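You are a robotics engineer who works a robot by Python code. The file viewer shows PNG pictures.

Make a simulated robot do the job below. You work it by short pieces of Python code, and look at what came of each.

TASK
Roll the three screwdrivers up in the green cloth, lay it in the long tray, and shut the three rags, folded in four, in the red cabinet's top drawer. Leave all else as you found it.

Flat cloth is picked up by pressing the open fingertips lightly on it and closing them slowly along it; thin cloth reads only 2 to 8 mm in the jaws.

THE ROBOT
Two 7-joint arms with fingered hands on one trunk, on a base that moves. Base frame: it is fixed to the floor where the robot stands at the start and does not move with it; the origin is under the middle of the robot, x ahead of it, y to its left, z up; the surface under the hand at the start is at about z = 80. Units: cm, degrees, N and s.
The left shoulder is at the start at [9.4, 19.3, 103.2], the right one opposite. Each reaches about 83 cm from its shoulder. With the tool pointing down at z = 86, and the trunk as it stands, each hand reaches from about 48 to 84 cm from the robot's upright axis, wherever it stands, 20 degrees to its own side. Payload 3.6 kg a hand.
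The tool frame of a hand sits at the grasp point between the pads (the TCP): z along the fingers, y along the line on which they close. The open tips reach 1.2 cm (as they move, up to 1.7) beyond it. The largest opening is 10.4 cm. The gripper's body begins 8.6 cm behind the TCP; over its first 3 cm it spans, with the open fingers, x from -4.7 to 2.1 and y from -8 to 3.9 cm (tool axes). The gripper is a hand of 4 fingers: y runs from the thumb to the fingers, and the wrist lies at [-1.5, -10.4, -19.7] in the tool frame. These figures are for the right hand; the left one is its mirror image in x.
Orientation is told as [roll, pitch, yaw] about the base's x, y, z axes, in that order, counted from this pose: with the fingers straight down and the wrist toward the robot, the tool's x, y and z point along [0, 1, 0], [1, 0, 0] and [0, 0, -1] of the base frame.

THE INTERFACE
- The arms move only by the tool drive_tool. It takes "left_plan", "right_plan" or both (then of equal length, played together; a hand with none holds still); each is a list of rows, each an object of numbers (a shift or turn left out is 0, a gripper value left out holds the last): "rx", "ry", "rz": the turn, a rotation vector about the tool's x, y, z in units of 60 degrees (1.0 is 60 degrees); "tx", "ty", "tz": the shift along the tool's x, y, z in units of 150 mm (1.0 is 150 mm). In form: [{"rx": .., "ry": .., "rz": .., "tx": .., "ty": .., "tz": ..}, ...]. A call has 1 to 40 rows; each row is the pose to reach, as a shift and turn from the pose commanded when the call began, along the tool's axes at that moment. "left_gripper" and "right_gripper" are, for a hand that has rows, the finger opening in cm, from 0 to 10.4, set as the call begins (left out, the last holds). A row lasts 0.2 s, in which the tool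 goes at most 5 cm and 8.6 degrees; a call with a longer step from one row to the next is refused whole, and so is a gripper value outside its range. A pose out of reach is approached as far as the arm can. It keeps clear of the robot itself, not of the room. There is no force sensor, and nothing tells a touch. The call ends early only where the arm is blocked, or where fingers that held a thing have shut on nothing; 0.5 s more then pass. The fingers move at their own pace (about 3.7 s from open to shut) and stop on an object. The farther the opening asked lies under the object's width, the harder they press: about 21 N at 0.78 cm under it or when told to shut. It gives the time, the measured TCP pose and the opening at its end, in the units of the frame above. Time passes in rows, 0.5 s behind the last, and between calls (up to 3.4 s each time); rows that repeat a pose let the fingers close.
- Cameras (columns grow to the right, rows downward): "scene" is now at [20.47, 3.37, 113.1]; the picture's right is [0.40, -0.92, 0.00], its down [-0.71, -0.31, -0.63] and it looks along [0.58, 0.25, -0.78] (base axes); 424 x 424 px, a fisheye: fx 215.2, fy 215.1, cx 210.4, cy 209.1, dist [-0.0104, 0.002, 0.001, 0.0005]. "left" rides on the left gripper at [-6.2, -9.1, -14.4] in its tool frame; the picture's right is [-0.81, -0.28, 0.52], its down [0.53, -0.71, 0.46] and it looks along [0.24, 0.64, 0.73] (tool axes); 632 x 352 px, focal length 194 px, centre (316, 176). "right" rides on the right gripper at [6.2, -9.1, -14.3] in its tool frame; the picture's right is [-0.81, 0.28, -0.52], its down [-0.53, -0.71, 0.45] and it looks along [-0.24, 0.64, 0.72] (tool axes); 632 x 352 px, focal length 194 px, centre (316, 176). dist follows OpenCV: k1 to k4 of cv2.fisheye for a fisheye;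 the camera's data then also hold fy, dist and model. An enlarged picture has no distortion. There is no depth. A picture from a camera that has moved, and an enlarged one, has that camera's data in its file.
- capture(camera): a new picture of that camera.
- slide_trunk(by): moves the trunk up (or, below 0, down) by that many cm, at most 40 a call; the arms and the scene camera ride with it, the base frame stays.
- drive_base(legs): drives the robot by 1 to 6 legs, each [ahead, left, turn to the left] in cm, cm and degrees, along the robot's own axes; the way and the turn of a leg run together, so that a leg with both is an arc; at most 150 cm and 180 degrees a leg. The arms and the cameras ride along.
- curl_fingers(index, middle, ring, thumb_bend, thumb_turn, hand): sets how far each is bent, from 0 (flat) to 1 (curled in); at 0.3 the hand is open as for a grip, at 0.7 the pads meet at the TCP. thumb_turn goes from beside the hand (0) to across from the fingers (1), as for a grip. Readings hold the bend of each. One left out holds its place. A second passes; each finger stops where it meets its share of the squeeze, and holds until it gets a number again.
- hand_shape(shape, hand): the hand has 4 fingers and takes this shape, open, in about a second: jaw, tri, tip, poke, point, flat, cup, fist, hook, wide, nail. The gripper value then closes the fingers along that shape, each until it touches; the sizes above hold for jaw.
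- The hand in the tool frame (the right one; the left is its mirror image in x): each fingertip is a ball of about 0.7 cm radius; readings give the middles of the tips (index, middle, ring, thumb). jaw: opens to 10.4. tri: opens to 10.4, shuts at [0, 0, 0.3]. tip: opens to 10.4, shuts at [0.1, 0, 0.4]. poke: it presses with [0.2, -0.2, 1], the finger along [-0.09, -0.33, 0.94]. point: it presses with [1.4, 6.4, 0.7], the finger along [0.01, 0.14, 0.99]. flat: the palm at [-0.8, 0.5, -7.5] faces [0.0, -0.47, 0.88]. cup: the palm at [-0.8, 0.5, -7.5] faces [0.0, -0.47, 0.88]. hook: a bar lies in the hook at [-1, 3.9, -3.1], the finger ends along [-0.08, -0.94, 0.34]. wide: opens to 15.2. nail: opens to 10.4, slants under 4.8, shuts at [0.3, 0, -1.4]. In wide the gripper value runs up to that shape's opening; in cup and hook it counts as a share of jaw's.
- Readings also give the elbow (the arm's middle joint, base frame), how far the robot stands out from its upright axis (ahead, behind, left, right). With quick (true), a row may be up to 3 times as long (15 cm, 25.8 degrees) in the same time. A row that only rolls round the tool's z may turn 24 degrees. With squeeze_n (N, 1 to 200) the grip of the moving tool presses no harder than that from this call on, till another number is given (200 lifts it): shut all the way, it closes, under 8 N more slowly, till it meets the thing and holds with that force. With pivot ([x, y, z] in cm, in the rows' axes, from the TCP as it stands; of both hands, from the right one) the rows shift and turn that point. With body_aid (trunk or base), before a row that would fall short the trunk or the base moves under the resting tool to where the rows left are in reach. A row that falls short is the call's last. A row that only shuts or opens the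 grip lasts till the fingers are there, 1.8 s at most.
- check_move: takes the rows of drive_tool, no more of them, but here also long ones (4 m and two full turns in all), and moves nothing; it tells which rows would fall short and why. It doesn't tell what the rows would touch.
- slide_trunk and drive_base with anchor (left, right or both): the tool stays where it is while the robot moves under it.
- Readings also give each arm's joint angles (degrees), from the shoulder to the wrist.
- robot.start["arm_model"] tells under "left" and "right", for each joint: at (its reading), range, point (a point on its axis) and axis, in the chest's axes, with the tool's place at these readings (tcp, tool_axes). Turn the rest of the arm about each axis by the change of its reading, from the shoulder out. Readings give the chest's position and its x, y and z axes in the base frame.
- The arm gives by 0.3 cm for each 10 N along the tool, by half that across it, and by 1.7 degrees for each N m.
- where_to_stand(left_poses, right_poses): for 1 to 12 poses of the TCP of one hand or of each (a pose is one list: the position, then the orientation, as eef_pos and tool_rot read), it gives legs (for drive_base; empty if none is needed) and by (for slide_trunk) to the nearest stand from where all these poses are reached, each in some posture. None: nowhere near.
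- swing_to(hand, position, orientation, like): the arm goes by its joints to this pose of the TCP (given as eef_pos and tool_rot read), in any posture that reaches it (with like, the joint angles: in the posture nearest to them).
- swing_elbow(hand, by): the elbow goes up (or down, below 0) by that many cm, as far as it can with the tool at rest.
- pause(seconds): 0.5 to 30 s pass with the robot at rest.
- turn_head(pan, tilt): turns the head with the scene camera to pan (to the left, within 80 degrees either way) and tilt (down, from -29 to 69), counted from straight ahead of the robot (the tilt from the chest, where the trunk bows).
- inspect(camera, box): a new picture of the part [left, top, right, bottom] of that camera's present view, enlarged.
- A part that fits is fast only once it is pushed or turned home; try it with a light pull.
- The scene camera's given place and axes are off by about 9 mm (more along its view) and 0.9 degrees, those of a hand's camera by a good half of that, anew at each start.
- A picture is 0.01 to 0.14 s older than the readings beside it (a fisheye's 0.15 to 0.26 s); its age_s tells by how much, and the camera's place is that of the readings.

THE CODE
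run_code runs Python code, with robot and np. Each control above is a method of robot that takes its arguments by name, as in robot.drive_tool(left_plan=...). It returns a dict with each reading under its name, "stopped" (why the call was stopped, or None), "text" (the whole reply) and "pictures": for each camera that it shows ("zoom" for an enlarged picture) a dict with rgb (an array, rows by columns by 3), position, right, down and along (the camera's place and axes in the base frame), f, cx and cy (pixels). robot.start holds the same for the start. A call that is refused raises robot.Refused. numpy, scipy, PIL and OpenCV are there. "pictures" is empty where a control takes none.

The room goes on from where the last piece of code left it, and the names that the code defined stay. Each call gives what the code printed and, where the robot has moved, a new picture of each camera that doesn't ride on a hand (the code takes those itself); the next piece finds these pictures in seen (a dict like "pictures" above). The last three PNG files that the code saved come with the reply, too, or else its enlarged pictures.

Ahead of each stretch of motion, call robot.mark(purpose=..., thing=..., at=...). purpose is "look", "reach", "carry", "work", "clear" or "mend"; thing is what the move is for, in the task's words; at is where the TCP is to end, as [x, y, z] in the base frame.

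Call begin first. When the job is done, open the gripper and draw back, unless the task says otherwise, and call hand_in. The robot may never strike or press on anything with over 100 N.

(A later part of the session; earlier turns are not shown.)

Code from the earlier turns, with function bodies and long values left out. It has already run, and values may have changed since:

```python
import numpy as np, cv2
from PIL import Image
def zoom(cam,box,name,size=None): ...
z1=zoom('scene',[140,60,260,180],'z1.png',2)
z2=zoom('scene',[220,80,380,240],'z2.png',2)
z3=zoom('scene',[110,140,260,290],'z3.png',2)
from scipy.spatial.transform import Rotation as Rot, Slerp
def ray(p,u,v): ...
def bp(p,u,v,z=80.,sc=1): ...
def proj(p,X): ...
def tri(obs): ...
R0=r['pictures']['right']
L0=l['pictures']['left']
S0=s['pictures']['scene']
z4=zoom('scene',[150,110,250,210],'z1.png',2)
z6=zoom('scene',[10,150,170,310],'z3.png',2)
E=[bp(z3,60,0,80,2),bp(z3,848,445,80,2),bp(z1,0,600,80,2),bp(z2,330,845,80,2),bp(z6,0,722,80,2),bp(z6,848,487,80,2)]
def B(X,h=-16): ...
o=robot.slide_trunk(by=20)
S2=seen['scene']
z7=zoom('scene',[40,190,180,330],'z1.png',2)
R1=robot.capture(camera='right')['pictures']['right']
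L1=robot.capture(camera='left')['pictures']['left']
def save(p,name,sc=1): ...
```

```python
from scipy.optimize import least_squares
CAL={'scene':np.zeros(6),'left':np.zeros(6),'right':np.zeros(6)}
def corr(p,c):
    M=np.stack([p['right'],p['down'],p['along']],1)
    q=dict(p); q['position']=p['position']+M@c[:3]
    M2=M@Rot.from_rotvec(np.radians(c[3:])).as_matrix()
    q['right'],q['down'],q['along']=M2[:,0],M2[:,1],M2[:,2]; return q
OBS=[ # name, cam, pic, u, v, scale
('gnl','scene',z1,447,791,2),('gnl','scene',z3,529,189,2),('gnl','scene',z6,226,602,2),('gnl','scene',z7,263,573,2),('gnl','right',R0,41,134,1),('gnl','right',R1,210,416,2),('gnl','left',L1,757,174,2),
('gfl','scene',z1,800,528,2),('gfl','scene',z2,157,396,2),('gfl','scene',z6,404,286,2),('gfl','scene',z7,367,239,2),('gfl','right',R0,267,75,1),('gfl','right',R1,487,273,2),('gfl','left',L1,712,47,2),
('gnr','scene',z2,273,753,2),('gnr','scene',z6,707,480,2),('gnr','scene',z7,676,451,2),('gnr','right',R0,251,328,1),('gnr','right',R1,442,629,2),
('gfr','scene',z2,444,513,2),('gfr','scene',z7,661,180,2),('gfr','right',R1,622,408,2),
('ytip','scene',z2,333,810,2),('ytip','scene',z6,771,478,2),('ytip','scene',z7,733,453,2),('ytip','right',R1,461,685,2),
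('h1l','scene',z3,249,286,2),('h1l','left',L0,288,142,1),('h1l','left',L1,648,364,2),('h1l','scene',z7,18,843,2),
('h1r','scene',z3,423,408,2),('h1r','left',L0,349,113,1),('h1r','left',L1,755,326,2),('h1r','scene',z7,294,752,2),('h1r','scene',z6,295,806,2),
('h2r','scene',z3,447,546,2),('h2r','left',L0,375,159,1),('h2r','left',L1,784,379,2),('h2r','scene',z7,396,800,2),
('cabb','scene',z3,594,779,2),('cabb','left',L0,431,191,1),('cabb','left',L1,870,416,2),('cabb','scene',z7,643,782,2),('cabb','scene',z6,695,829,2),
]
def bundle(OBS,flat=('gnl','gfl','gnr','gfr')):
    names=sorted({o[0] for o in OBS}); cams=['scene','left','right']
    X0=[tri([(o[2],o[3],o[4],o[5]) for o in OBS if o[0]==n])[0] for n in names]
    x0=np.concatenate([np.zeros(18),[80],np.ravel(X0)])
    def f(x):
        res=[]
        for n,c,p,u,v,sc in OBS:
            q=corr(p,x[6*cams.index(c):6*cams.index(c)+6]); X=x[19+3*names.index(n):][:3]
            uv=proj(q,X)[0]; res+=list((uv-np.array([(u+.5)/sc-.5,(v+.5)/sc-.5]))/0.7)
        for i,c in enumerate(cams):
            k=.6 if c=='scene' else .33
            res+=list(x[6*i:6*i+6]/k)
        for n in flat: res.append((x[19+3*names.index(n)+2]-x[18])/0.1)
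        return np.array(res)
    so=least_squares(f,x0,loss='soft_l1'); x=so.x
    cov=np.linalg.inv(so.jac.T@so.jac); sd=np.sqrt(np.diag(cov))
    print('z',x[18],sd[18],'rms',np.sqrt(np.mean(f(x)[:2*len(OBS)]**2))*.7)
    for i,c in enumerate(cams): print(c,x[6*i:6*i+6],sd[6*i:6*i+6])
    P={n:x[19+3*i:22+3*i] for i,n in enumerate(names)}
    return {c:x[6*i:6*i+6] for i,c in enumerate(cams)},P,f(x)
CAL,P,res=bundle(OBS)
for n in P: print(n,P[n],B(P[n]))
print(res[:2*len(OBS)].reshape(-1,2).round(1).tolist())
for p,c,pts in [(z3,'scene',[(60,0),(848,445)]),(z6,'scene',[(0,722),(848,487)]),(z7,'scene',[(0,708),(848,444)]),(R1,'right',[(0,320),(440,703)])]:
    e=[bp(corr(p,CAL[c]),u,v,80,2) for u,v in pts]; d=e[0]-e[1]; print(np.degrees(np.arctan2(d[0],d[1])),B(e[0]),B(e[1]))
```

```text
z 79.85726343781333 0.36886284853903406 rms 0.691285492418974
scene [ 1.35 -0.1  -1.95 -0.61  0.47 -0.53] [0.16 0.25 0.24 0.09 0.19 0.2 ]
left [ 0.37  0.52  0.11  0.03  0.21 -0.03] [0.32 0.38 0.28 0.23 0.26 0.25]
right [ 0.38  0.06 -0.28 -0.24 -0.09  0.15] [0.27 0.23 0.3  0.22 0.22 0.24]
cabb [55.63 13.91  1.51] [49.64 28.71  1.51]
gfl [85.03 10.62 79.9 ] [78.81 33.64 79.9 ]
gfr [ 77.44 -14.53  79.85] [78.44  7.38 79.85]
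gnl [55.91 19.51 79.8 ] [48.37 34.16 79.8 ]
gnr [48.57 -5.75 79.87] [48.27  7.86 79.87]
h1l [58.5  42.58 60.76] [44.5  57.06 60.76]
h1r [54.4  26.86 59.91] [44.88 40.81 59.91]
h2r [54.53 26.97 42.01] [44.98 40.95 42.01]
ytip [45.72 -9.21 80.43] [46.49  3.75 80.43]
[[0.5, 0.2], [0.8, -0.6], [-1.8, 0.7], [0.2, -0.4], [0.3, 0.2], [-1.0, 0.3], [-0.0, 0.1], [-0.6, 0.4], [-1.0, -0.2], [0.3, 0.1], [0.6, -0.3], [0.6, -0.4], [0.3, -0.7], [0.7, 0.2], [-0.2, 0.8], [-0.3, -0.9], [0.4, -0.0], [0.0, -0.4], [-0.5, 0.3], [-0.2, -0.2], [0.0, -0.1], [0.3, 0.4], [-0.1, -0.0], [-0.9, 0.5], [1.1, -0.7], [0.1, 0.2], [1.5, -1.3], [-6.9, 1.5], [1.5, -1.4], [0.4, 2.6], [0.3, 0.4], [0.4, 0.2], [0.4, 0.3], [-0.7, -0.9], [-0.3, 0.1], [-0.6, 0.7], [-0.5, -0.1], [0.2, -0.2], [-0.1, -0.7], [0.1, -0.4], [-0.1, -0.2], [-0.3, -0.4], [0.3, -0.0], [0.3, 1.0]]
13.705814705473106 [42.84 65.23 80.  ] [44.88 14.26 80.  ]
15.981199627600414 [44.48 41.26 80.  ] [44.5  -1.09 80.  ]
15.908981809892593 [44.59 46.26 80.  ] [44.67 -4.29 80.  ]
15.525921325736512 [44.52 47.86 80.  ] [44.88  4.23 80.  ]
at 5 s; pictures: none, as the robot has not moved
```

```python
H=-16.; RH=Rot.from_euler('z',H,degrees=True).as_matrix(); R00=np.array([[0,1,0],[1,0,0],[0,0,-1.]]).T
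ZT=79.9
def W(p): return RH@np.array(p,float)
def Bv(X): return RH.T@np.array(X,float)
def RB(rpy):  # tool axes in bench frame
    return Rot.from_euler('xyz',rpy,degrees=True).as_matrix()@R00
def RYP(yaw=0,pitch=0,roll=0): # yaw about z, then pitch/roll about the yawed axes
    return Rot.from_euler('ZYX',[yaw,pitch,roll],degrees=True).as_matrix()@R00
ST={'o':o}; CMD={}
def meas(h,o=None):
    o=o or ST['o']; return Bv(o[h+'_eef_pos']), RH.T@RB(o[h+'_tool_rot'])
def sync(h=None):
    for k in ([h] if h else ['left','right']): CMD[k]=meas(k)
sync()
def rpyB(R): return Rot.from_matrix(R@R00.T).as_euler('xyz',degrees=True)
def stat(o=None,hs=('left','right')):
    o=o or ST['o']
    for h in hs:
        p,R=meas(h,o); print(h,'uvz',p,'rpy',rpyB(R).round(1),'open',o[h+'_opening'],'q',o[h+'_joint angles'],'elb',Bv(o[h+'_elbow']).round(0),'err',(p-CMD[h][0]))
    b=o['robot x, y, heading']; print('base',Bv([b[0],b[1],0])[:2],round(b[2]-H,1),'t',o['clock'],'stopped',o['stopped'])
AM=robot.start['arm_model']
def fk(h,q):
    m=AM[h]; R=np.eye(3); t=np.zeros(3); pts=[]
    for i in range(7):
        a=np.array(m['axis'][i]); a=a/np.linalg.norm(a); c=np.array(m['point'][i]); pts.append(R@c+t)
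        Ri=Rot.from_rotvec(a*np.radians(q[i]-m['at'][i])).as_matrix()
        t=R@(c-Ri@c)+t; R=R@Ri
    return R@np.array(m['tcp'])+t, R@np.array(m['tool_axes']).T, pts
def chest(o=None):
    o=o or ST['o']; return Bv(o['chest position']), RH.T@np.array(o['chest axes']).T
def chest_at(u,v,dz=20,hd=0):
    x=np.interp(dz,[0,20,27.6],[7.78,3.49,1.7]); z=np.interp(dz,[0,20,27.6],[104.41,123.89,131.3]); b=np.interp(dz,[0,20,27.6],[36.25,21.96,16.5])
    Rz=Rot.from_euler('z',hd,degrees=True).as_matrix()
    return np.array([u,v,0])+Rz@np.array([x,0,z]), Rz@Rot.from_euler('y',b,degrees=True).as_matrix()
def ik(h,p,R,ch=None,q0=None):
    cp,cR=ch or chest(); pc=cR.T@(np.array(p)-cp); Rc=cR.T@R
    rg=np.array(AM[h]['range']); q0=np.clip(np.array(q0 if q0 is not None else [40,25,0,80,0,-60,0],float),rg[:,0]+1,rg[:,1]-1)
    mid=rg.mean(1); half=(rg[:,1]-rg[:,0])/2
    def f(q):
        t,Rr,_=fk(h,q); return np.concatenate([t-pc,Rot.from_matrix(Rr@Rc.T).as_rotvec()*30,0.05*((q-mid)/half)**3])
    so=least_squares(f,q0,bounds=(rg[:,0],rg[:,1]),max_nfev=60)
    return so.x.round(0), round(float(np.linalg.norm(so.fun[:6])),2), (cp+cR@fk(h,so.x)[2][3]).round(0)
cp,cR=chest(); t,Rr,_=fk('right',o['right_joint angles']); print(cp+cR@t, meas('right')[0])
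def cpic(p,cam): return corr(p,CAL[cam])
def bpB(p,u,v,z=ZT,sc=1): return Bv(bp(p,u,v,z,sc))
q7=cpic(z7,'scene'); q1=cpic(R1,'right')
print('yellow',bpB(q7,711,290,ZT+1,2),bpB(q7,721,378,ZT+1,2),bpB(q1,570,525,ZT+1,2),bpB(q1,517,606,ZT+1,2))
print('red',bpB(q7,738,238,ZT+1,2),bpB(q7,731,172,ZT+1,2))
print('blue',bpB(q1,760,528,ZT+1,2),bpB(q1,769,478,ZT+1,2),bpB(cpic(z4,'scene'),461,515,ZT+1,2),bpB(cpic(z4,'scene'),386,428,ZT+1,2))
for st in [(16,10,20),(20,10,20),(20,5,20),(20,21,20)]:
    ch=chest_at(*st); print(st)
    for n,p,R in [('yel',[56,4,81],RYP(90)),('red',[69,1,81],RYP(90)),('blue',[84,-19,81],RYP(90)),('blue30',[84,-19,81],RYP(90,0,30)),('blue-30',[84,-19,81],RYP(90,0,-30)),('place',[57,21,81],RYP(0)),('p-45',[57,21,82],RYP(0,-45)),('p+50',[60,21,82],RYP(0,50)),('p+50far',[75,21,82],RYP(0,50))]:
        print('  ',n,ik('right',p,R,ch))
```

```text
[ 56.95  11.82 108.98] [ 56.96  11.77 108.93]
yellow [61.74  3.86 80.9 ] [52.71  3.98 80.9 ] [61.71  4.18 80.9 ] [53.06  3.85 80.9 ]
red [67.06  0.91 80.9 ] [76.21  0.48 80.9 ]
blue [ 79.73 -18.86  80.9 ] [ 88.07 -17.71  80.9 ] [ 79.29 -18.98  80.9 ] [ 88.11 -18.1   80.9 ]
(16, 10, 20)
   yel (array([ 45.,  31., -40., 101.,  67., -75., -51.]), 0.0, array([ 34., -24.,  99.]))
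   red (array([ 69.,  25., -52.,  64.,  84., -71., -70.]), 0.0, array([ 44., -20., 105.]))
   blue (array([  89.,   21.,  -53.,   11.,   94.,  -75., -111.]), 8.55, array([ 50., -18., 113.]))
   blue30 (array([ 90.,  19., -47.,  11.,  82., -90., -93.]), 16.55, array([ 50., -17., 114.]))
   blue-30 (array([  83.,   22.,  -44.,   11.,  102.,  -61., -136.]), 1.99, array([ 48., -19., 111.]))
   place (array([ 43.,  -2., -61.,  97., -15., -90.,  60.]), 0.0, array([34., -6., 95.]))
   p-45 (array([   7.,  -12.,  -44.,   88., -102.,  -43.,   88.]), 0.0, array([16., -1., 94.]))
   p+50 (array([ 88., -12., -88.,  36.,  80., -84.,  49.]), 0.0, array([ 49.,  -0., 111.]))
   p+50far (array([ 92., -19., -76.,  11.,  72., -77.,  31.]), 8.92, array([ 49.,   3., 114.]))
(20, 10, 20)
   yel (array([ 39.,  33., -38., 110.,  64., -75., -48.]), 0.0, array([ 35., -25.,  98.]))
   red (array([ 62.,  29., -48.,  78.,  79., -72., -64.]), 0.0, array([ 45., -23., 103.]))
   blue (array([  88.,   22.,  -52.,   11.,   93.,  -78., -111.]), 5.64, array([ 53., -19., 113.]))
   blue30 (array([ 89.,  20., -51.,  11.,  86., -93., -93.]), 13.62, array([ 54., -18., 113.]))
   blue-30 (array([  73.,   31.,  -40.,   33.,   97.,  -62., -126.]), 0.0, array([ 48., -24., 108.]))
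   place (array([ 36.,  -2., -61., 102., -21., -92.,  58.]), 0.0, array([34., -5., 93.]))
   p-45 (array([  -1.,  -13.,  -44.,   91., -110.,  -42.,   92.]), 0.0, array([16., -0., 95.]))
   p+50 (array([ 88.,  -4., -92.,  56.,  81., -83.,  61.]), 0.0, array([ 53.,  -4., 110.]))
   p+50far (array([ 92., -20., -81.,  11.,  76., -78.,  32.]), 6.15, array([ 52.,   4., 114.]))
(20, 5, 20)
   yel (array([ 42.,  27., -44., 108.,  59., -74., -42.]), 0.0, array([ 37., -27.,  97.]))
   red (array([ 61.,  23., -47.,  77.,  73., -72., -60.]), 0.0, array([ 46., -24., 101.]))
   blue (array([  88.,   17.,  -52.,   11.,   93.,  -77., -108.]), 4.58, array([ 54., -21., 112.]))
   blue30 (array([ 89.,  16., -48.,  11.,  84., -92., -90.]), 12.66, array([ 54., -21., 113.]))
   blue-30 (array([  70.,   31.,  -42.,   45.,   94.,  -57., -115.]), 0.0, array([ 47., -28., 106.]))
   place (array([ 41.,  -9., -67.,  92., -20., -93.,  64.]), 0.0, array([36., -7., 95.]))
   p-45 (array([   7.,  -15.,  -52.,   81., -105.,  -53.,   91.]), 0.0, array([20., -4., 94.]))
   p+50 (array([ 86., -16., -89.,  40.,  79., -83.,  57.]), 0.0, array([ 52.,  -3., 111.]))
   p+50far (array([ 92., -23., -89.,  12.,  84., -76.,  36.]), 7.97, array([ 51.,   1., 114.]))
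(20, 21, 20)
   yel (array([ 35.,  50., -33., 108.,  80., -69., -61.]), 0.0, array([ 33., -21., 103.]))
   red (array([ 63.,  41., -49.,  73.,  92., -72., -77.]), 0.0, array([ 43., -17., 106.]))
   blue (array([  88.,   30.,  -54.,   11.,   96.,  -80., -118.]), 8.91, array([ 52., -12., 113.]))
   blue30 (array([  90.,   28.,  -58.,   11.,   91.,  -93., -101.]), 16.55, array([ 53., -11., 114.]))
   blue-30 (array([  81.,   33.,  -45.,   11.,  107.,  -68., -144.]), 2.92, array([ 50., -13., 111.]))
   place (array([ 23.,   9., -46., 119., -19., -87.,  44.]), 0.0, array([28., -1., 92.]))
   p-45 (array([  -6.,    1.,  -35.,  107., -101.,  -34.,   90.]), 0.0, array([13.,  3., 95.]))
   p+50 (array([  70.,   12.,  -64.,   76.,   58., -100.,   54.]), 0.0, array([ 49.,  -2., 104.]))
   p+50far (array([ 91., -11., -69.,  11.,  66., -83.,  22.]), 3.04, array([ 54.,  10., 113.]))
at 5 s; pictures: none, as the robot has not moved
```

```python
print('toes',bp(cpic(L1,'left'),1080,637,3,2),bp(cpic(L1,'left'),1222,590,3,2),bp(cpic(L0,'left'),565,325,3),bp(cpic(S0,'scene'),180,395,3))
for z in (35,40,45,50): print(z,'knee low',bp(cpic(L0,'left'),596,290,z),' high',bp(cpic(L1,'left'),1180,665,z,2), 'S0',bp(cpic(S0,'scene'),175,348,z),bp(cpic(S0,'scene'),238,372,z),'S2',bp(cpic(S2,'scene'),222,388,z))
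za=zoom('scene',[140,330,280,424],'z1.png',1.5)
zb=zoom('left',[500,250,632,352],'z2.png',1.5)
```

```text
toes [ 9.64 10.78  3.  ] [ 9.68 -8.64  3.  ] [ 9.5  10.98  3.  ] [-6.31  4.26  3.  ]
35 knee low [16.78 11.53 35.  ]  high [ 9.45 11.17 35.  ] S0 [16.65 12.62 35.  ] [ 17.24 -10.85  35.  ] S2 [ 11.45 -12.23  35.  ]
40 knee low [17.29 13.3  40.  ]  high [10.33 12.47 40.  ] S0 [16.86 11.93 40.  ] [ 17.41 -10.06  40.  ] S2 [ 11.52 -11.91  40.  ]
45 knee low [17.8  15.07 45.  ]  high [11.21 13.77 45.  ] S0 [17.07 11.25 45.  ] [17.58 -9.28 45.  ] S2 [ 11.59 -11.59  45.  ]
50 knee low [18.3  16.84 50.  ]  high [12.1  15.08 50.  ] S0 [17.27 10.56 50.  ] [17.75 -8.49 50.  ] S2 [ 11.66 -11.27  50.  ]
at 5 s; pictures: z1.png, z2.png
```

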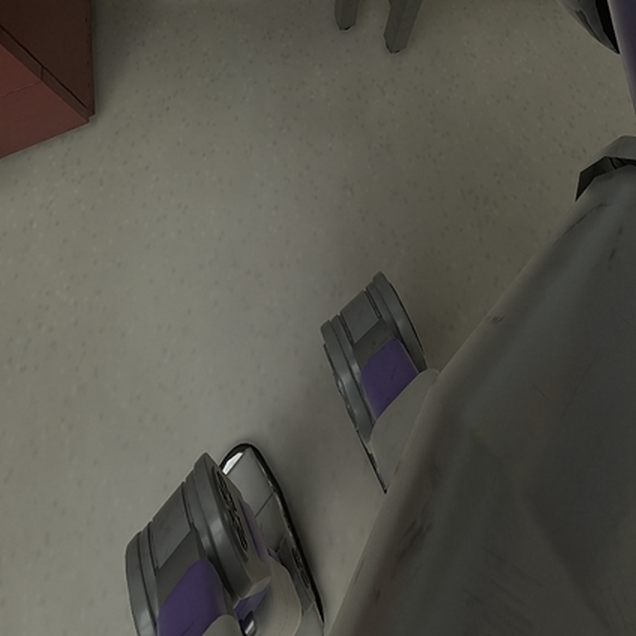

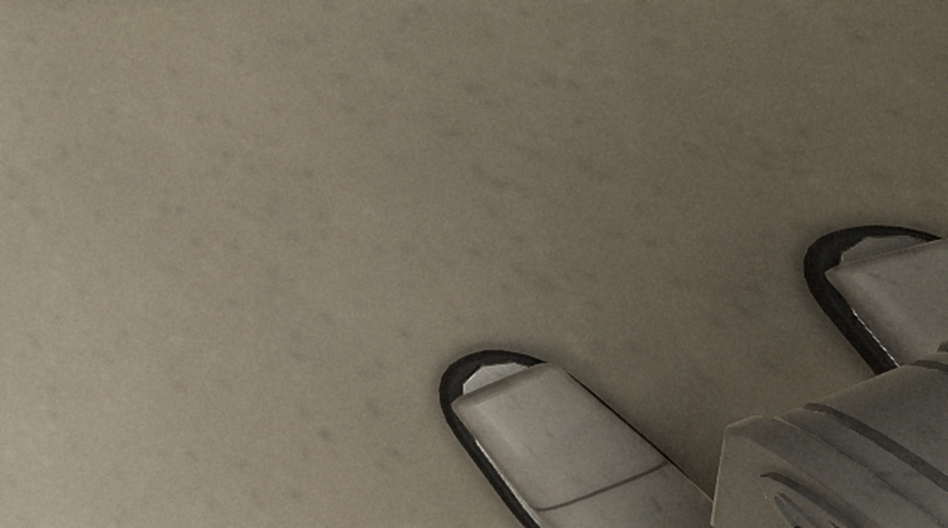

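```python
from scipy.interpolate import PchipInterpolator
def upd(o,resync=False):
    ST['o']=o
    if resync: sync()
    return o
def mark(purpose,thing,p): robot.mark(purpose=purpose,thing=thing,at=[round(float(x),1) for x in W(p)])
def base_to(u,v,hd=0,anchor=None):
    b=ST['o']['robot x, y, heading']; d=W([u,v,0])[:2]-np.array(b[:2]); th=np.radians(hd+H-b[2])
    a=np.radians(b[2])+th/2; k=1 if abs(th)<1e-4 else (th/2)/np.sin(th/2)
    leg=[k*(np.cos(a)*d[0]+np.sin(a)*d[1]),k*(-np.sin(a)*d[0]+np.cos(a)*d[1]),np.degrees(th)]
    kw={'anchor':anchor} if anchor else {}
    return upd(robot.drive_base(legs=[[round(float(x),2) for x in leg]],**kw),True)
def sample(wp,speed=20,wspeed=38,lim=1.0,ease=True):
    # wp: {hand:[(p,R[,speed]),...]} -> {hand:[(p,R)...]} one per row
    hs=list(wp); n=len(wp[hs[0]]); full={h:[CMD[h]]+[(np.array(w[0],float),w[1]) for w in wp[h]] for h in hs}
    c=[]
    for i in range(n):
        t=0.02
        for h in hs:
            sp=wp[h][i][2] if len(wp[h][i])>2 else speed
            (p0,R0_),(p1,R1_)=full[h][i],full[h][i+1]
            t=max(t,np.linalg.norm(p1-p0)/sp,np.degrees(Rot.from_matrix(R0_.T@R1_).magnitude())/wspeed)
        c.append(t)
    sc=np.concatenate([[0],np.cumsum(c)]); N=max(1,int(np.ceil(sc[-1]/0.2))+(1 if ease else 0))
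    while True:
        if ease and N>=4:
            w=np.ones(N); w[0]=.6; w[-1]=.5
        else: w=np.ones(N)
        ss=np.minimum(np.cumsum(w)/w.sum()*sc[-1],sc[-1]); out={}; ok=True
        for h in hs:
            Pp=np.array([f[0] for f in full[h]])
            pp=PchipInterpolator(sc,Pp)(ss)
            RR=Slerp(sc,Rot.from_matrix(np.array([f[1] for f in full[h]])))(ss).as_matrix()
            out[h]=list(zip(pp,RR)); pr=CMD[h]
            for x in out[h]:
                if np.linalg.norm(x[0]-pr[0])>4.9*lim or np.degrees(Rot.from_matrix(pr[1].T@x[1]).magnitude())>8.45*lim: ok=False
                pr=x
        if ok: return out
        N+=1
def rows(h,poses):
    p0,R0_=CMD[h]; out=[]
    for p,R in poses:
        t=R0_.T@(p-p0)/15.; r_=np.degrees(Rot.from_matrix(R0_.T@R).as_rotvec())/60
        out.append(dict(tx=float(t[0]),ty=float(t[1]),tz=float(t[2]),rx=float(r_[0]),ry=float(r_[1]),rz=float(r_[2])))
    return out
def play(ps,lg=None,rg=None,show=True,**kw):
    N=len(next(iter(ps.values()))); k=int(np.ceil(N/40)); step=int(np.ceil(N/k))
    for a in range(0,N,step):
        args={h+'_plan':rows(h,ps[h][a:a+step]) for h in ps}
        if a==0:
            if lg is not None: args['left_gripper']=lg
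            if rg is not None: args['right_gripper']=rg
        o=upd(robot.drive_tool(**args,**kw)); bad=False
        for h in ps:
            CMD[h]=ps[h][a:a+step][-1]; m=meas(h)
            if o['stopped'] or np.linalg.norm(m[0]-CMD[h][0])>1.5 or np.degrees(Rot.from_matrix(m[1].T@CMD[h][1]).magnitude())>6:
                bad=True; print('!! off',h,'wanted',CMD[h][0],rpyB(CMD[h][1]))
        if bad:
            print(o['text']); sync(); ST['bad']=True; raise RuntimeError('move fell short')
    if show: stat(o,list(ps))
    return o
def chk(L=None,R=None,**kw):
    wp={h:w for h,w in (('left',L),('right',R)) if w}; ps=sample(wp,**kw); N=len(next(iter(ps.values()))); st=int(np.ceil(N/40))
    t=robot.check_move(**{h+'_plan':rows(h,ps[h][::-1][::st][::-1]) for h in ps})['text']; print(N,'rows:',t); return t
def go(L=None,R=None,lg=None,rg=None,speed=20,wspeed=38,hold=0,show=True,ease=True,**kw):
    wp={h:w for h,w in (('left',L),('right',R)) if w}; ps=sample(wp,speed,wspeed,3. if kw.get('quick') else 1.,ease)
    for h in ps: ps[h]+= [ps[h][-1]]*hold
    return play(ps,lg,rg,show,**kw)
def grip(lg=None,rg=None,n=1,**kw):
    return play({h:[CMD[h]]*n for h,g in (('left',lg),('right',rg)) if g is not None},lg,rg,**kw)
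def cap(cam): return cpic(robot.capture(camera=cam)['pictures'][cam],cam)
def zm(cam,box,name=None,sc=2):
    z=cpic(robot.inspect(camera=cam,box=[int(x) for x in box])['pictures']['zoom'],cam)
    if name: save(z,name,sc)
    return z
def projB(p,X): return proj(p,np.atleast_2d(np.array(X,float))@RH.T)
def zat(cam,c,r,name=None,sc=2):
    p=cap(cam); c=np.array(c,float)
    uv=projB(p,[c+[a*r,b*r,0] for a in(-1,1) for b in(-1,1)]); m=(uv.min(0)+uv.max(0))/2; d=(uv.max(0)-uv.min(0))/2
    Hh,Ww=p['rgb'].shape[:2]
    if cam=='scene': d[:]=d.max()
    return zm(cam,[max(0,m[0]-d[0]),max(0,m[1]-d[1]),min(Ww,m[0]+d[0]),min(Hh,m[1]+d[1])],name,sc)
def ortho(p,u0,u1,v0,v1,z=ZT,name=None,k=None,grid=5):
    k=k or 900/max(u1-u0,v1-v0)
    U,V=np.meshgrid(u1-(np.arange(int((u1-u0)*k))+.5)/k,v1-(np.arange(int((v1-v0)*k))+.5)/k,indexing='ij')
    uv=np.nan_to_num(projB(p,np.stack([U.ravel(),V.ravel(),np.full(U.size,z)],1)),nan=-9).astype(np.float32)
    im=cv2.remap(np.ascontiguousarray(p['rgb']),uv[:,0].reshape(U.shape),uv[:,1].reshape(U.shape),cv2.INTER_CUBIC)
    raw=im.copy()
    if grid:
        for u in np.arange(np.ceil(u0/grid)*grid,u1,grid):
            y=int((u1-u)*k); cv2.putText(im,'%g'%u,(2,y+4),0,.5,(255,255,0),1,cv2.LINE_AA)
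            for v in np.arange(np.ceil(v0/grid)*grid,v1,grid):
                cv2.drawMarker(im,(int((v1-v)*k),y),(255,255,0),cv2.MARKER_CROSS,7,1)
        for v in np.arange(np.ceil(v0/grid)*grid,v1,grid): cv2.putText(im,'%g'%v,(int((v1-v)*k)-8,14),0,.5,(255,255,0),1,cv2.LINE_AA)
    if name: Image.fromarray(im).save(name)
    return im
mark('reach','blue screwdriver',[84,3,109])
o=base_to(26,8); stat()
o=upd(robot.turn_head(pan=-5,tilt=55)); print(o['stands out'])
```

```text
left uvz [58.22 43.77 92.23] rpy [ 0.  -0.1 -0.6] open 10.38 q [-20.1, 44.9, 37.0, 139.3, 48.3, -68.9, 16.0] elb [ 20.  51. 106.] err [0. 0. 0.]
right uvz [ 84.33   3.16 109.05] rpy [ 0.1 -0.1 -0.5] open 10.38 q [79.2, 4.9, -30.1, 96.0, 15.1, -110.6, 32.8] elb [ 59. -13. 108.] err [0. 0. 0.]
base [26.37  8.35] -0.5 t 6.9 stopped None
[66.0, 26.0, 50.0, 27.0]
at 8 s; pictures: scene
```

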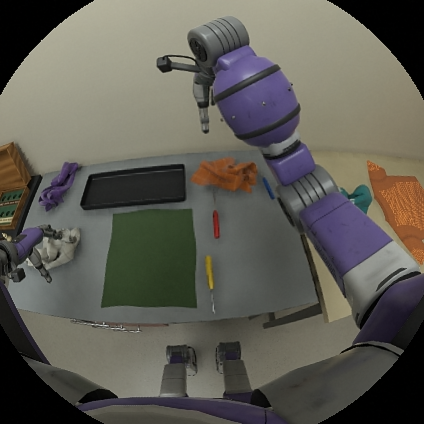

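```python
z8=zm('scene',[185,140,305,260],'z1.png'); z9=zm('scene',[90,185,240,335],'z2.png')
z10=zm('scene',[20,130,200,310])
R2=cap('right'); L2=cap('left')
ortho(z8,62,106,-26,18,ZT+1,'z3.png');
```

```text
at 8 s; pictures: z1.png, z2.png, z3.png
```

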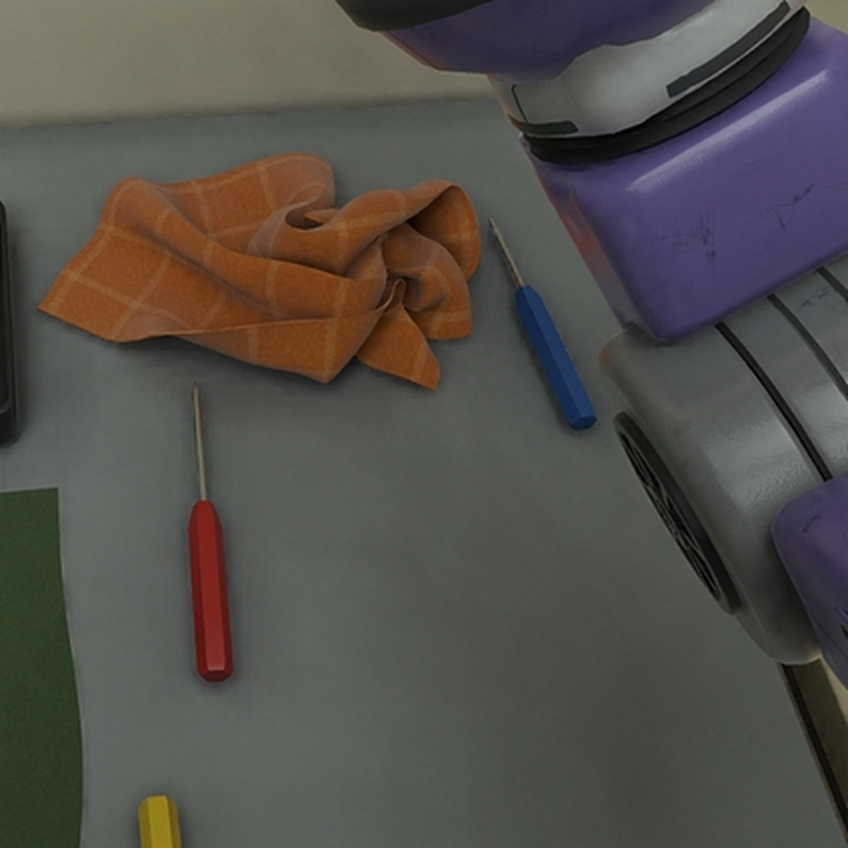

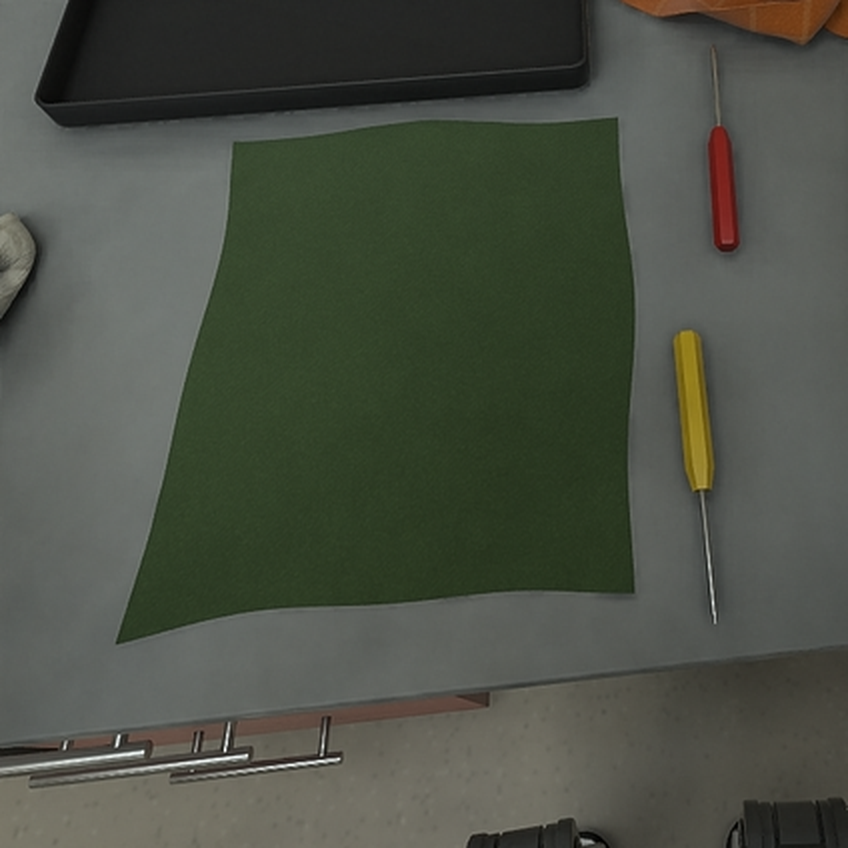

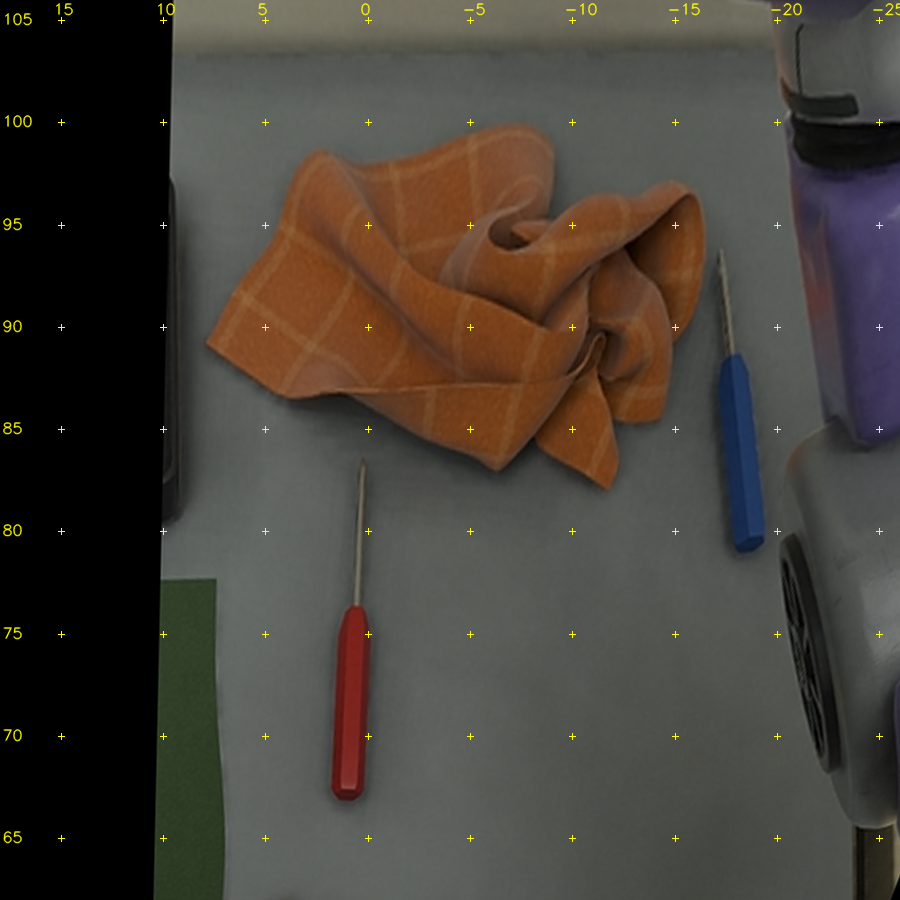

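```python
def uncorr(q,cam):
    c=CAL[cam]; M2=np.stack([q['right'],q['down'],q['along']],1); M=M2@Rot.from_rotvec(np.radians(c[3:])).as_matrix().T
    p=dict(q); p['position']=q['position']-M@c[:3]; p['right'],p['down'],p['along']=M[:,0],M[:,1],M[:,2]; return p
raw9=uncorr(z9,'scene'); raw8=uncorr(z8,'scene')
print([bpB(z9,u,v,ZT,2) for u,v in [(116,644),(233,142),(618,118),(635,593)]],bpB(z9,715,623,80.4,2))
OBS=[x for x in OBS if not (x[0]=='h1l' and x[2] is L0)]
OBS+=[('gnl','scene',raw9,116,644,2),('gfl','scene',raw9,233,142,2),('gfr','scene',raw9,618,118,2),('gnr','scene',raw9,635,593,2),('ytip','scene',raw9,715,623,2),('gfr','scene',raw8,58,488,2),('h1r','scene',raw9,150,750,2),('h2r','scene',raw9,251,755,2),('cabb','scene',raw9,489,706,2)]
CAL2,P,res=bundle(OBS)
for n in P: print(n,Bv(P[n]))
print(np.abs(res[:2*len(OBS)]).max())
Rb=RYP(94.5)
chk(R=[([83.5,-14,96],RYP(60)),([83.3,-18.3,86],Rb),([83.3,-18.3,81.5],Rb)])
Rb=RYP(94.5,0,-10)
chk(R=[([83.5,-14,96],RYP(60,0,-8)),([83.3,-18.3,86],Rb),([83.3,-18.3,81.5],Rb)])
```

```text
[array([48.19, 34.11, 79.9 ]), array([78.53, 33.74, 79.9 ]), array([78.3 ,  7.41, 79.9 ]), array([48.14,  7.92, 79.9 ])] [46.32  3.93 80.4 ]
z 80.1557695735628 0.2342849387433336 rms 0.4595681795053939
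scene [ 1.32 -0.25 -2.09 -0.64  0.31 -0.68] [0.15 0.21 0.19 0.08 0.14 0.15]
left [ 0.23  0.32  0.11 -0.11  0.42 -0.19] [0.27 0.31 0.26 0.23 0.25 0.24]
right [ 0.33 -0.03 -0.55 -0.14 -0.21  0.01] [0.23 0.2  0.16 0.18 0.2  0.2 ]
cabb [48.85 28.43  3.73]
gfl [78.4  33.8  80.21]
gfr [78.29  7.63 80.12]
gnl [48.11 34.21 80.12]
gnr [48.12  8.01 80.17]
h1l [44.4  57.48 60.63]
h1r [44.54 40.71 60.41]
h2r [44.49 40.7  42.95]
ytip [46.33  3.94 80.79]
2.274944311382277
15 rows: right hand would fall short: row 15 (row 15: the arm is stretched; short by 1.1 cm and 0.0 degrees; the last pose is in reach with the trunk moved by -10.0 cm; with body_aid the robot looks for a place from which the rows are in reach)
right fingertips at the last pose, as now bent (base frame): [[75.5, -34.7, 81.2], [77.2, -35.0, 81.1], [78.9, -35.3, 81.5], [73.8, -46.3, 81.3]]
15 rows: every row is in reach
right fingertips at the last pose, as now bent (base frame): [[75.6, -34.8, 81.1], [77.3, -35.0, 81.3], [78.8, -35.3, 82.0], [73.8, -46.3, 81.3]]
at 8 s; pictures: scene
```

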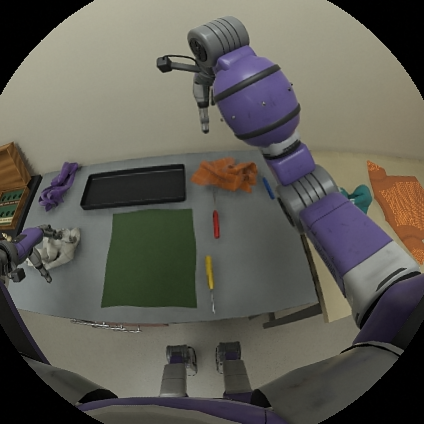

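```python
CAL=CAL2; ZT=80.0
Rb=RYP(94.5,0,-9)
mark('reach','blue screwdriver',[83.3,-18.3,81.5])
go(R=[([83,-13,97],RYP(58,0,-7)),([82.7,-18.3,85.5],Rb)],rg=3.6)
print(ST['o']['right_fingertips'],ST['o']['right_bend'])
R3=cap('right'); save(R3,'r.png',2)
ortho(R3,74,98,-30,-6,ZT+.7,'z1.png',grid=2);
```

```text
right uvz [ 82.6  -18.31  85.52] rpy [-9.   0.  94.7] open 3.65 q [68.4, 31.3, -26.2, 53.2, 77.6, -88.2, -98.5] elb [ 53. -26. 106.] err [-0.1  -0.01  0.02]
base [26.41  8.36] -0.5 t 11.5 stopped None
[[0.56, 2.52, 0.49], [-1.07, 2.49, 0.37], [-2.73, 2.56, 0.0], [-0.05, -2.63, 0.29]] [0.56, 0.56, 0.56, 0.55, 1.0]
at 11 s; pictures: scene, r.png, z1.png
```

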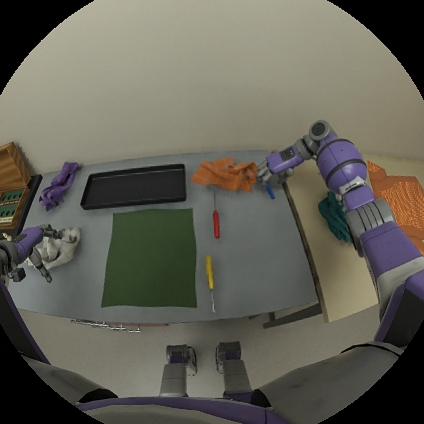

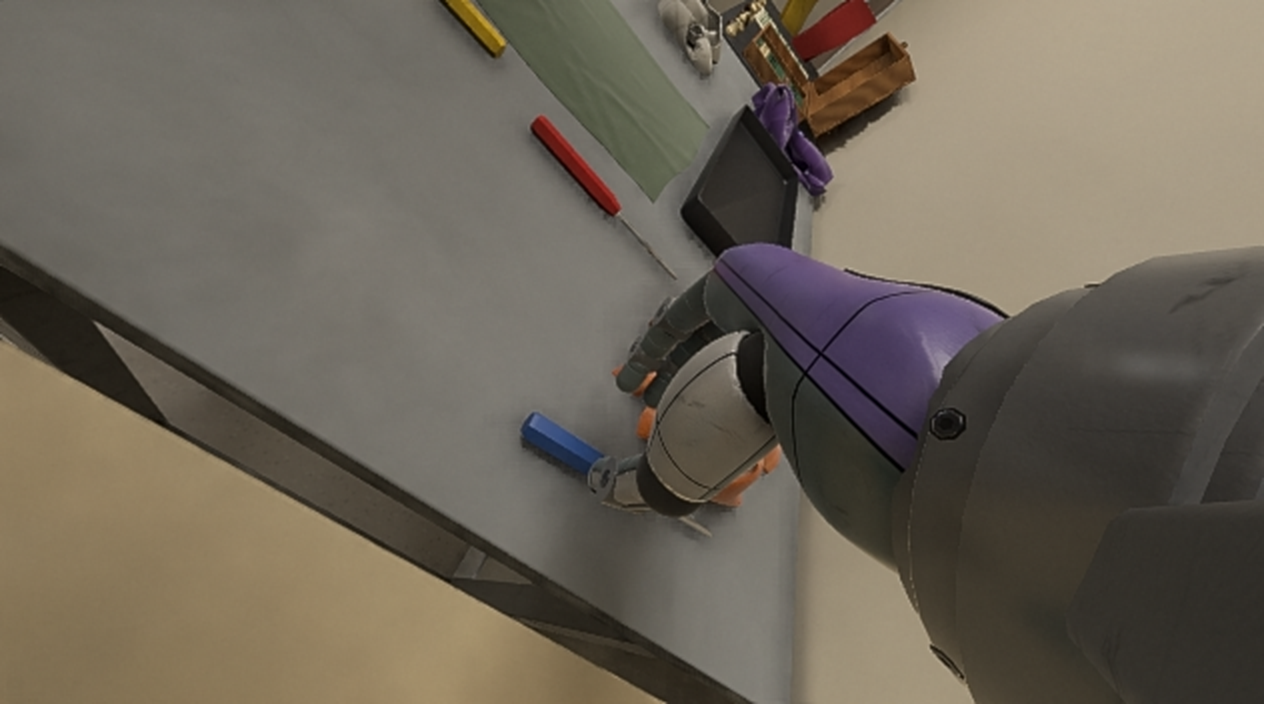

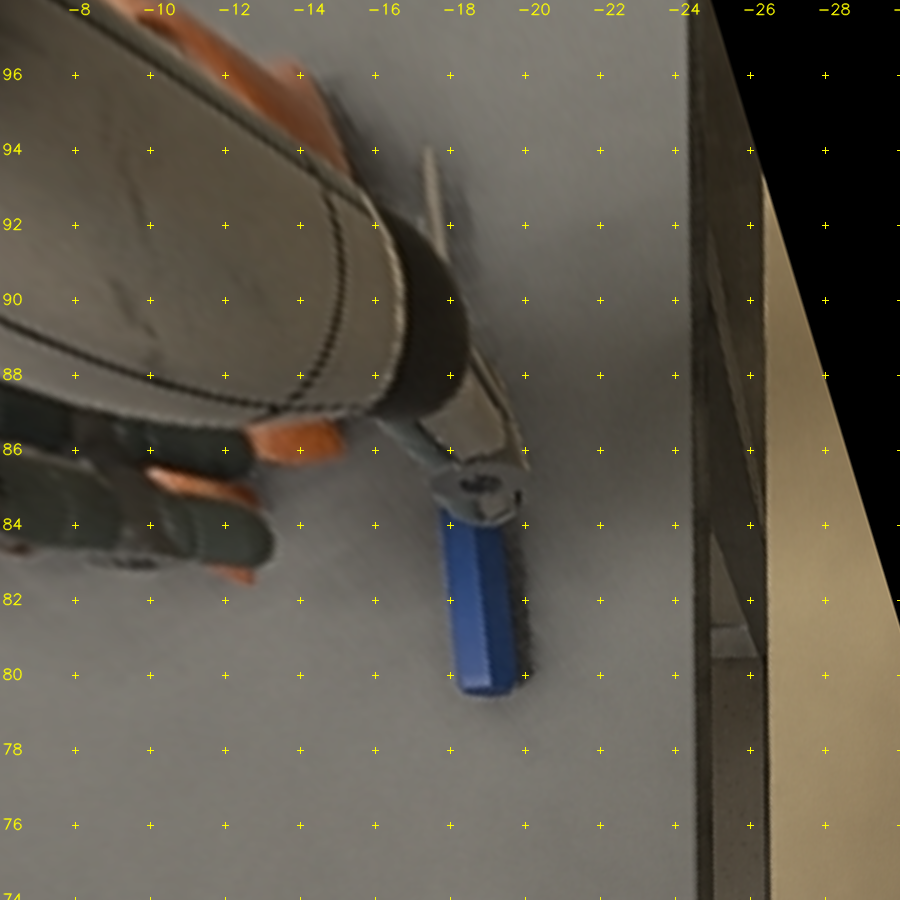

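```python
Rb=RYP(95.5,0,-9)
go(R=[([83.5,-18.5,81.15],Rb)],speed=8)
print(ST['o']['right_fingertips'],ST['o']['right_bend'])
grip(rg=0,squeeze_n=12)
print(ST['o']['right_fingertips'],ST['o']['right_bend'])
zm('right',[220,140,400,280],'r.png',2);
```

```text
right uvz [ 83.44 -18.46  81.34] rpy [-9.  -0.3 95.6] open 3.65 q [72.1, 26.4, -27.4, 37.1, 76.0, -84.7, -109.6] elb [ 55. -24. 107.] err [-0.06  0.04  0.19]
base [26.41  8.36] -0.5 t 12.6 stopped None
[[0.62, 2.36, 0.4], [-1.07, 2.49, 0.37], [-2.73, 2.56, 0.0], [-0.05, -2.63, 0.29]] [0.57, 0.56, 0.56, 0.55, 1.0]
right uvz [ 83.46 -18.47  81.37] rpy [-9.2 -0.1 95.6] open 1.01 q [72.1, 26.5, -27.4, 37.4, 76.0, -84.6, -109.5] elb [ 55. -24. 107.] err [-0.04  0.03  0.22]
base [26.41  8.36] -0.5 t 14.5 stopped None
[[0.69, 1.24, 0.44], [-1.1, 0.92, 0.45], [-2.8, 0.45, 0.1], [0.02, -1.56, 0.31]] [0.67, 0.68, 0.7, 0.64, 1.0]
at 15 s; pictures: scene, r.png
```

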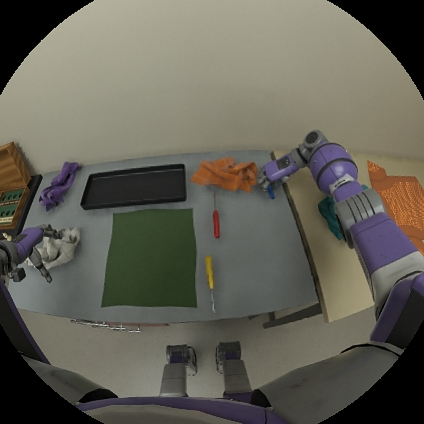

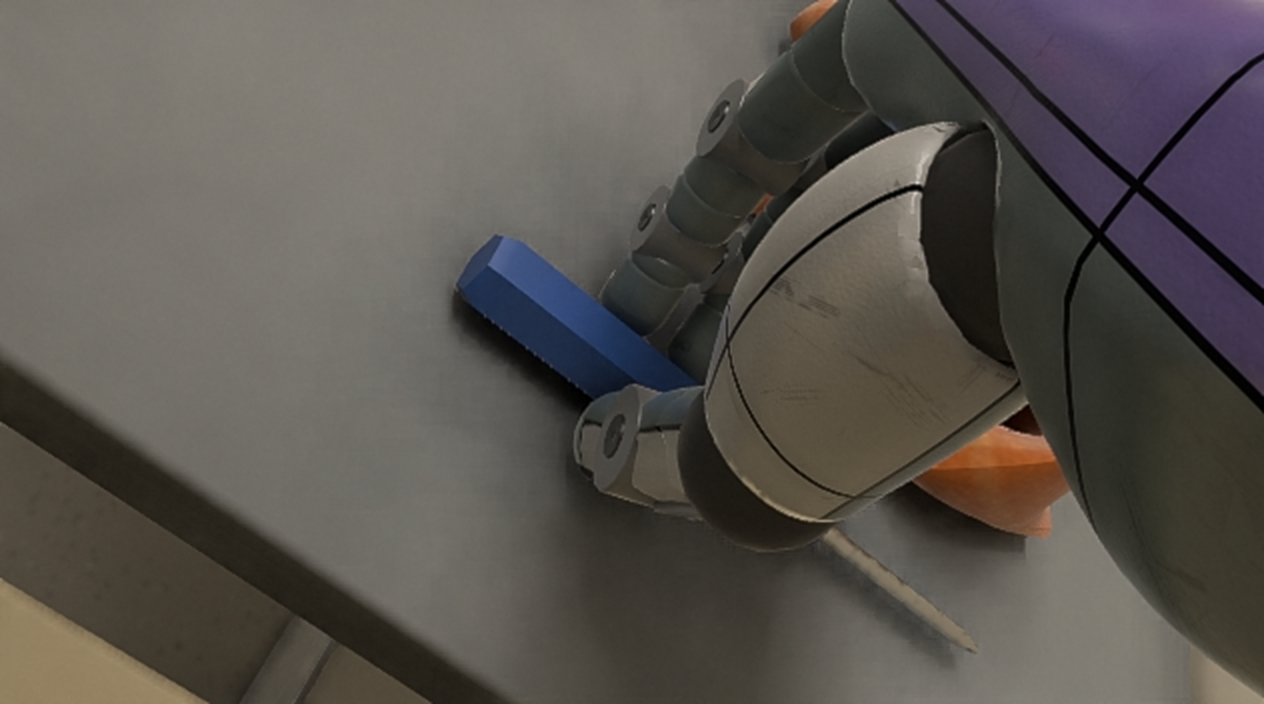

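```python
ZT=80.1
mark('carry','blue screwdriver',[59,22.7,81.6])
go(R=[([83,-18.3,85],Rb,10),([78,-10,91],RYP(65,0,-9)),([69.4,8,89],RYP(5,0,-9))])
print(ST['o']['right_fingertips'])
base_to(16,21); stat()
R4=cap('right'); zr=zm('right',[220,140,400,280],'r.png',2)
zs=zat('scene',[62,20,84],14,'z1.png')
```

```text
!! off right wanted [69.4  8.  89. ] [-9.  0.  5.]
clock: 15.8
left_eef_pos: [68.02, 26.04, 92.27]
left_tool_rot: [0.0, -0.2, -16.6]
left_opening: 10.38
left_shape: jaw
left_bend: [0.3, 0.3, 0.3, 0.3, 0.97]
left_fingertips: [[-0.62, 5.83, 0.29], [1.1, 5.89, 0.42], [2.78, 6.03, -0.02], [-0.02, -5.88, 0.21]]
left_joint angles: [-20.1, 44.9, 36.9, 139.2, 48.3, -68.9, 16.0]
left_elbow: [33.1, 43.3, 106.1]
right_eef_pos: [73.4, -36.34, 89.13]
right_tool_rot: [-9.3, 0.3, 62.7]
right_opening: 0.0
right_shape: jaw
right_bend: [0.7, 0.71, 0.71, 0.7, 1.0]
right_fingertips: [[0.53, 0.54, 0.39], [-1.06, 0.31, 0.33], [-2.85, 0.36, -0.05], [0.0, -0.62, 0.28]]
right_joint angles: [57.5, 35.4, -21.8, 81.1, 72.7, -82.0, -67.9]
right_elbow: [39.0, -40.8, 103.5]
right joints allow a turn about the tool's z of: [280.0, -120.0]
trunk travel left (down, up): [-46.0, 7.7]
robot x, y, heading: [27.69, 0.76, -16.5]
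stands out: [59.0, 26.0, 50.0, 44.0]
chest position: [30.93, -0.4, 123.91]
chest axes: [[0.8891, -0.2644, -0.3736], [0.285, 0.9585, -0.0001], [0.3581, -0.1064, 0.9276]]
head pan, tilt: [-4.9, 54.9]
stopped in row 5 (right hand): the held thing left the tool; the commanded pose is now the measured one
Traceback (most recent call last):
  File "code16", line 4, in <module>
    go(R=[([83,-18.3,85],Rb,10),([78,-10,91],RYP(65,0,-9)),([69.4,8,89],RYP(5,0,-9))])
    ~~^^^^^^^^^^^^^^^^^^^^^^^^^^^^^^^^^^^^^^^^^^^^^^^^^^^^^^^^^^^^^^^^^^^^^^^^^^^^^^^^
  File "code11", line 69, in go
    return play(ps,lg,rg,show,**kw)
  File "code11", line 60, in play
    print(o['text']); sync(); ST['bad']=True; raise RuntimeError('move fell short')
                                              ^^^^^^^^^^^^^^^^^^^^^^^^^^^^^^^^^^^^^
RuntimeError: move fell short
at 16 s; pictures: scene
```

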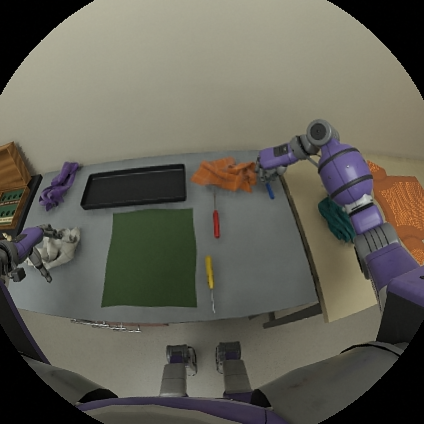

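```python
stat()
R4=cap('right'); save(R4,'r.png',2)
ortho(R4,74,98,-30,-6,ZT+.7,'z1.png',grid=2)
zs=zat('scene',[85,-18,81],8,'z2.png')
```

```text
left uvz [58.21 43.78 92.27] rpy [ 0.  -0.2 -0.6] open 10.38 q [-20.1, 44.9, 36.9, 139.2, 48.3, -68.9, 16.0] elb [ 20.  51. 106.] err [0. 0. 0.]
right uvz [ 80.57 -14.7   89.13] rpy [-9.3  0.3 78.7] open 0.0 q [57.5, 35.4, -21.8, 81.1, 72.7, -82.0, -67.9] elb [ 49. -28. 104.] err [0. 0. 0.]
base [26.41  8.36] -0.5 t 15.8 stopped stopped in row 5 (right hand): the held thing left the tool; the commanded pose is now the measured one
at 16 s; pictures: r.png, z1.png, z2.png
```

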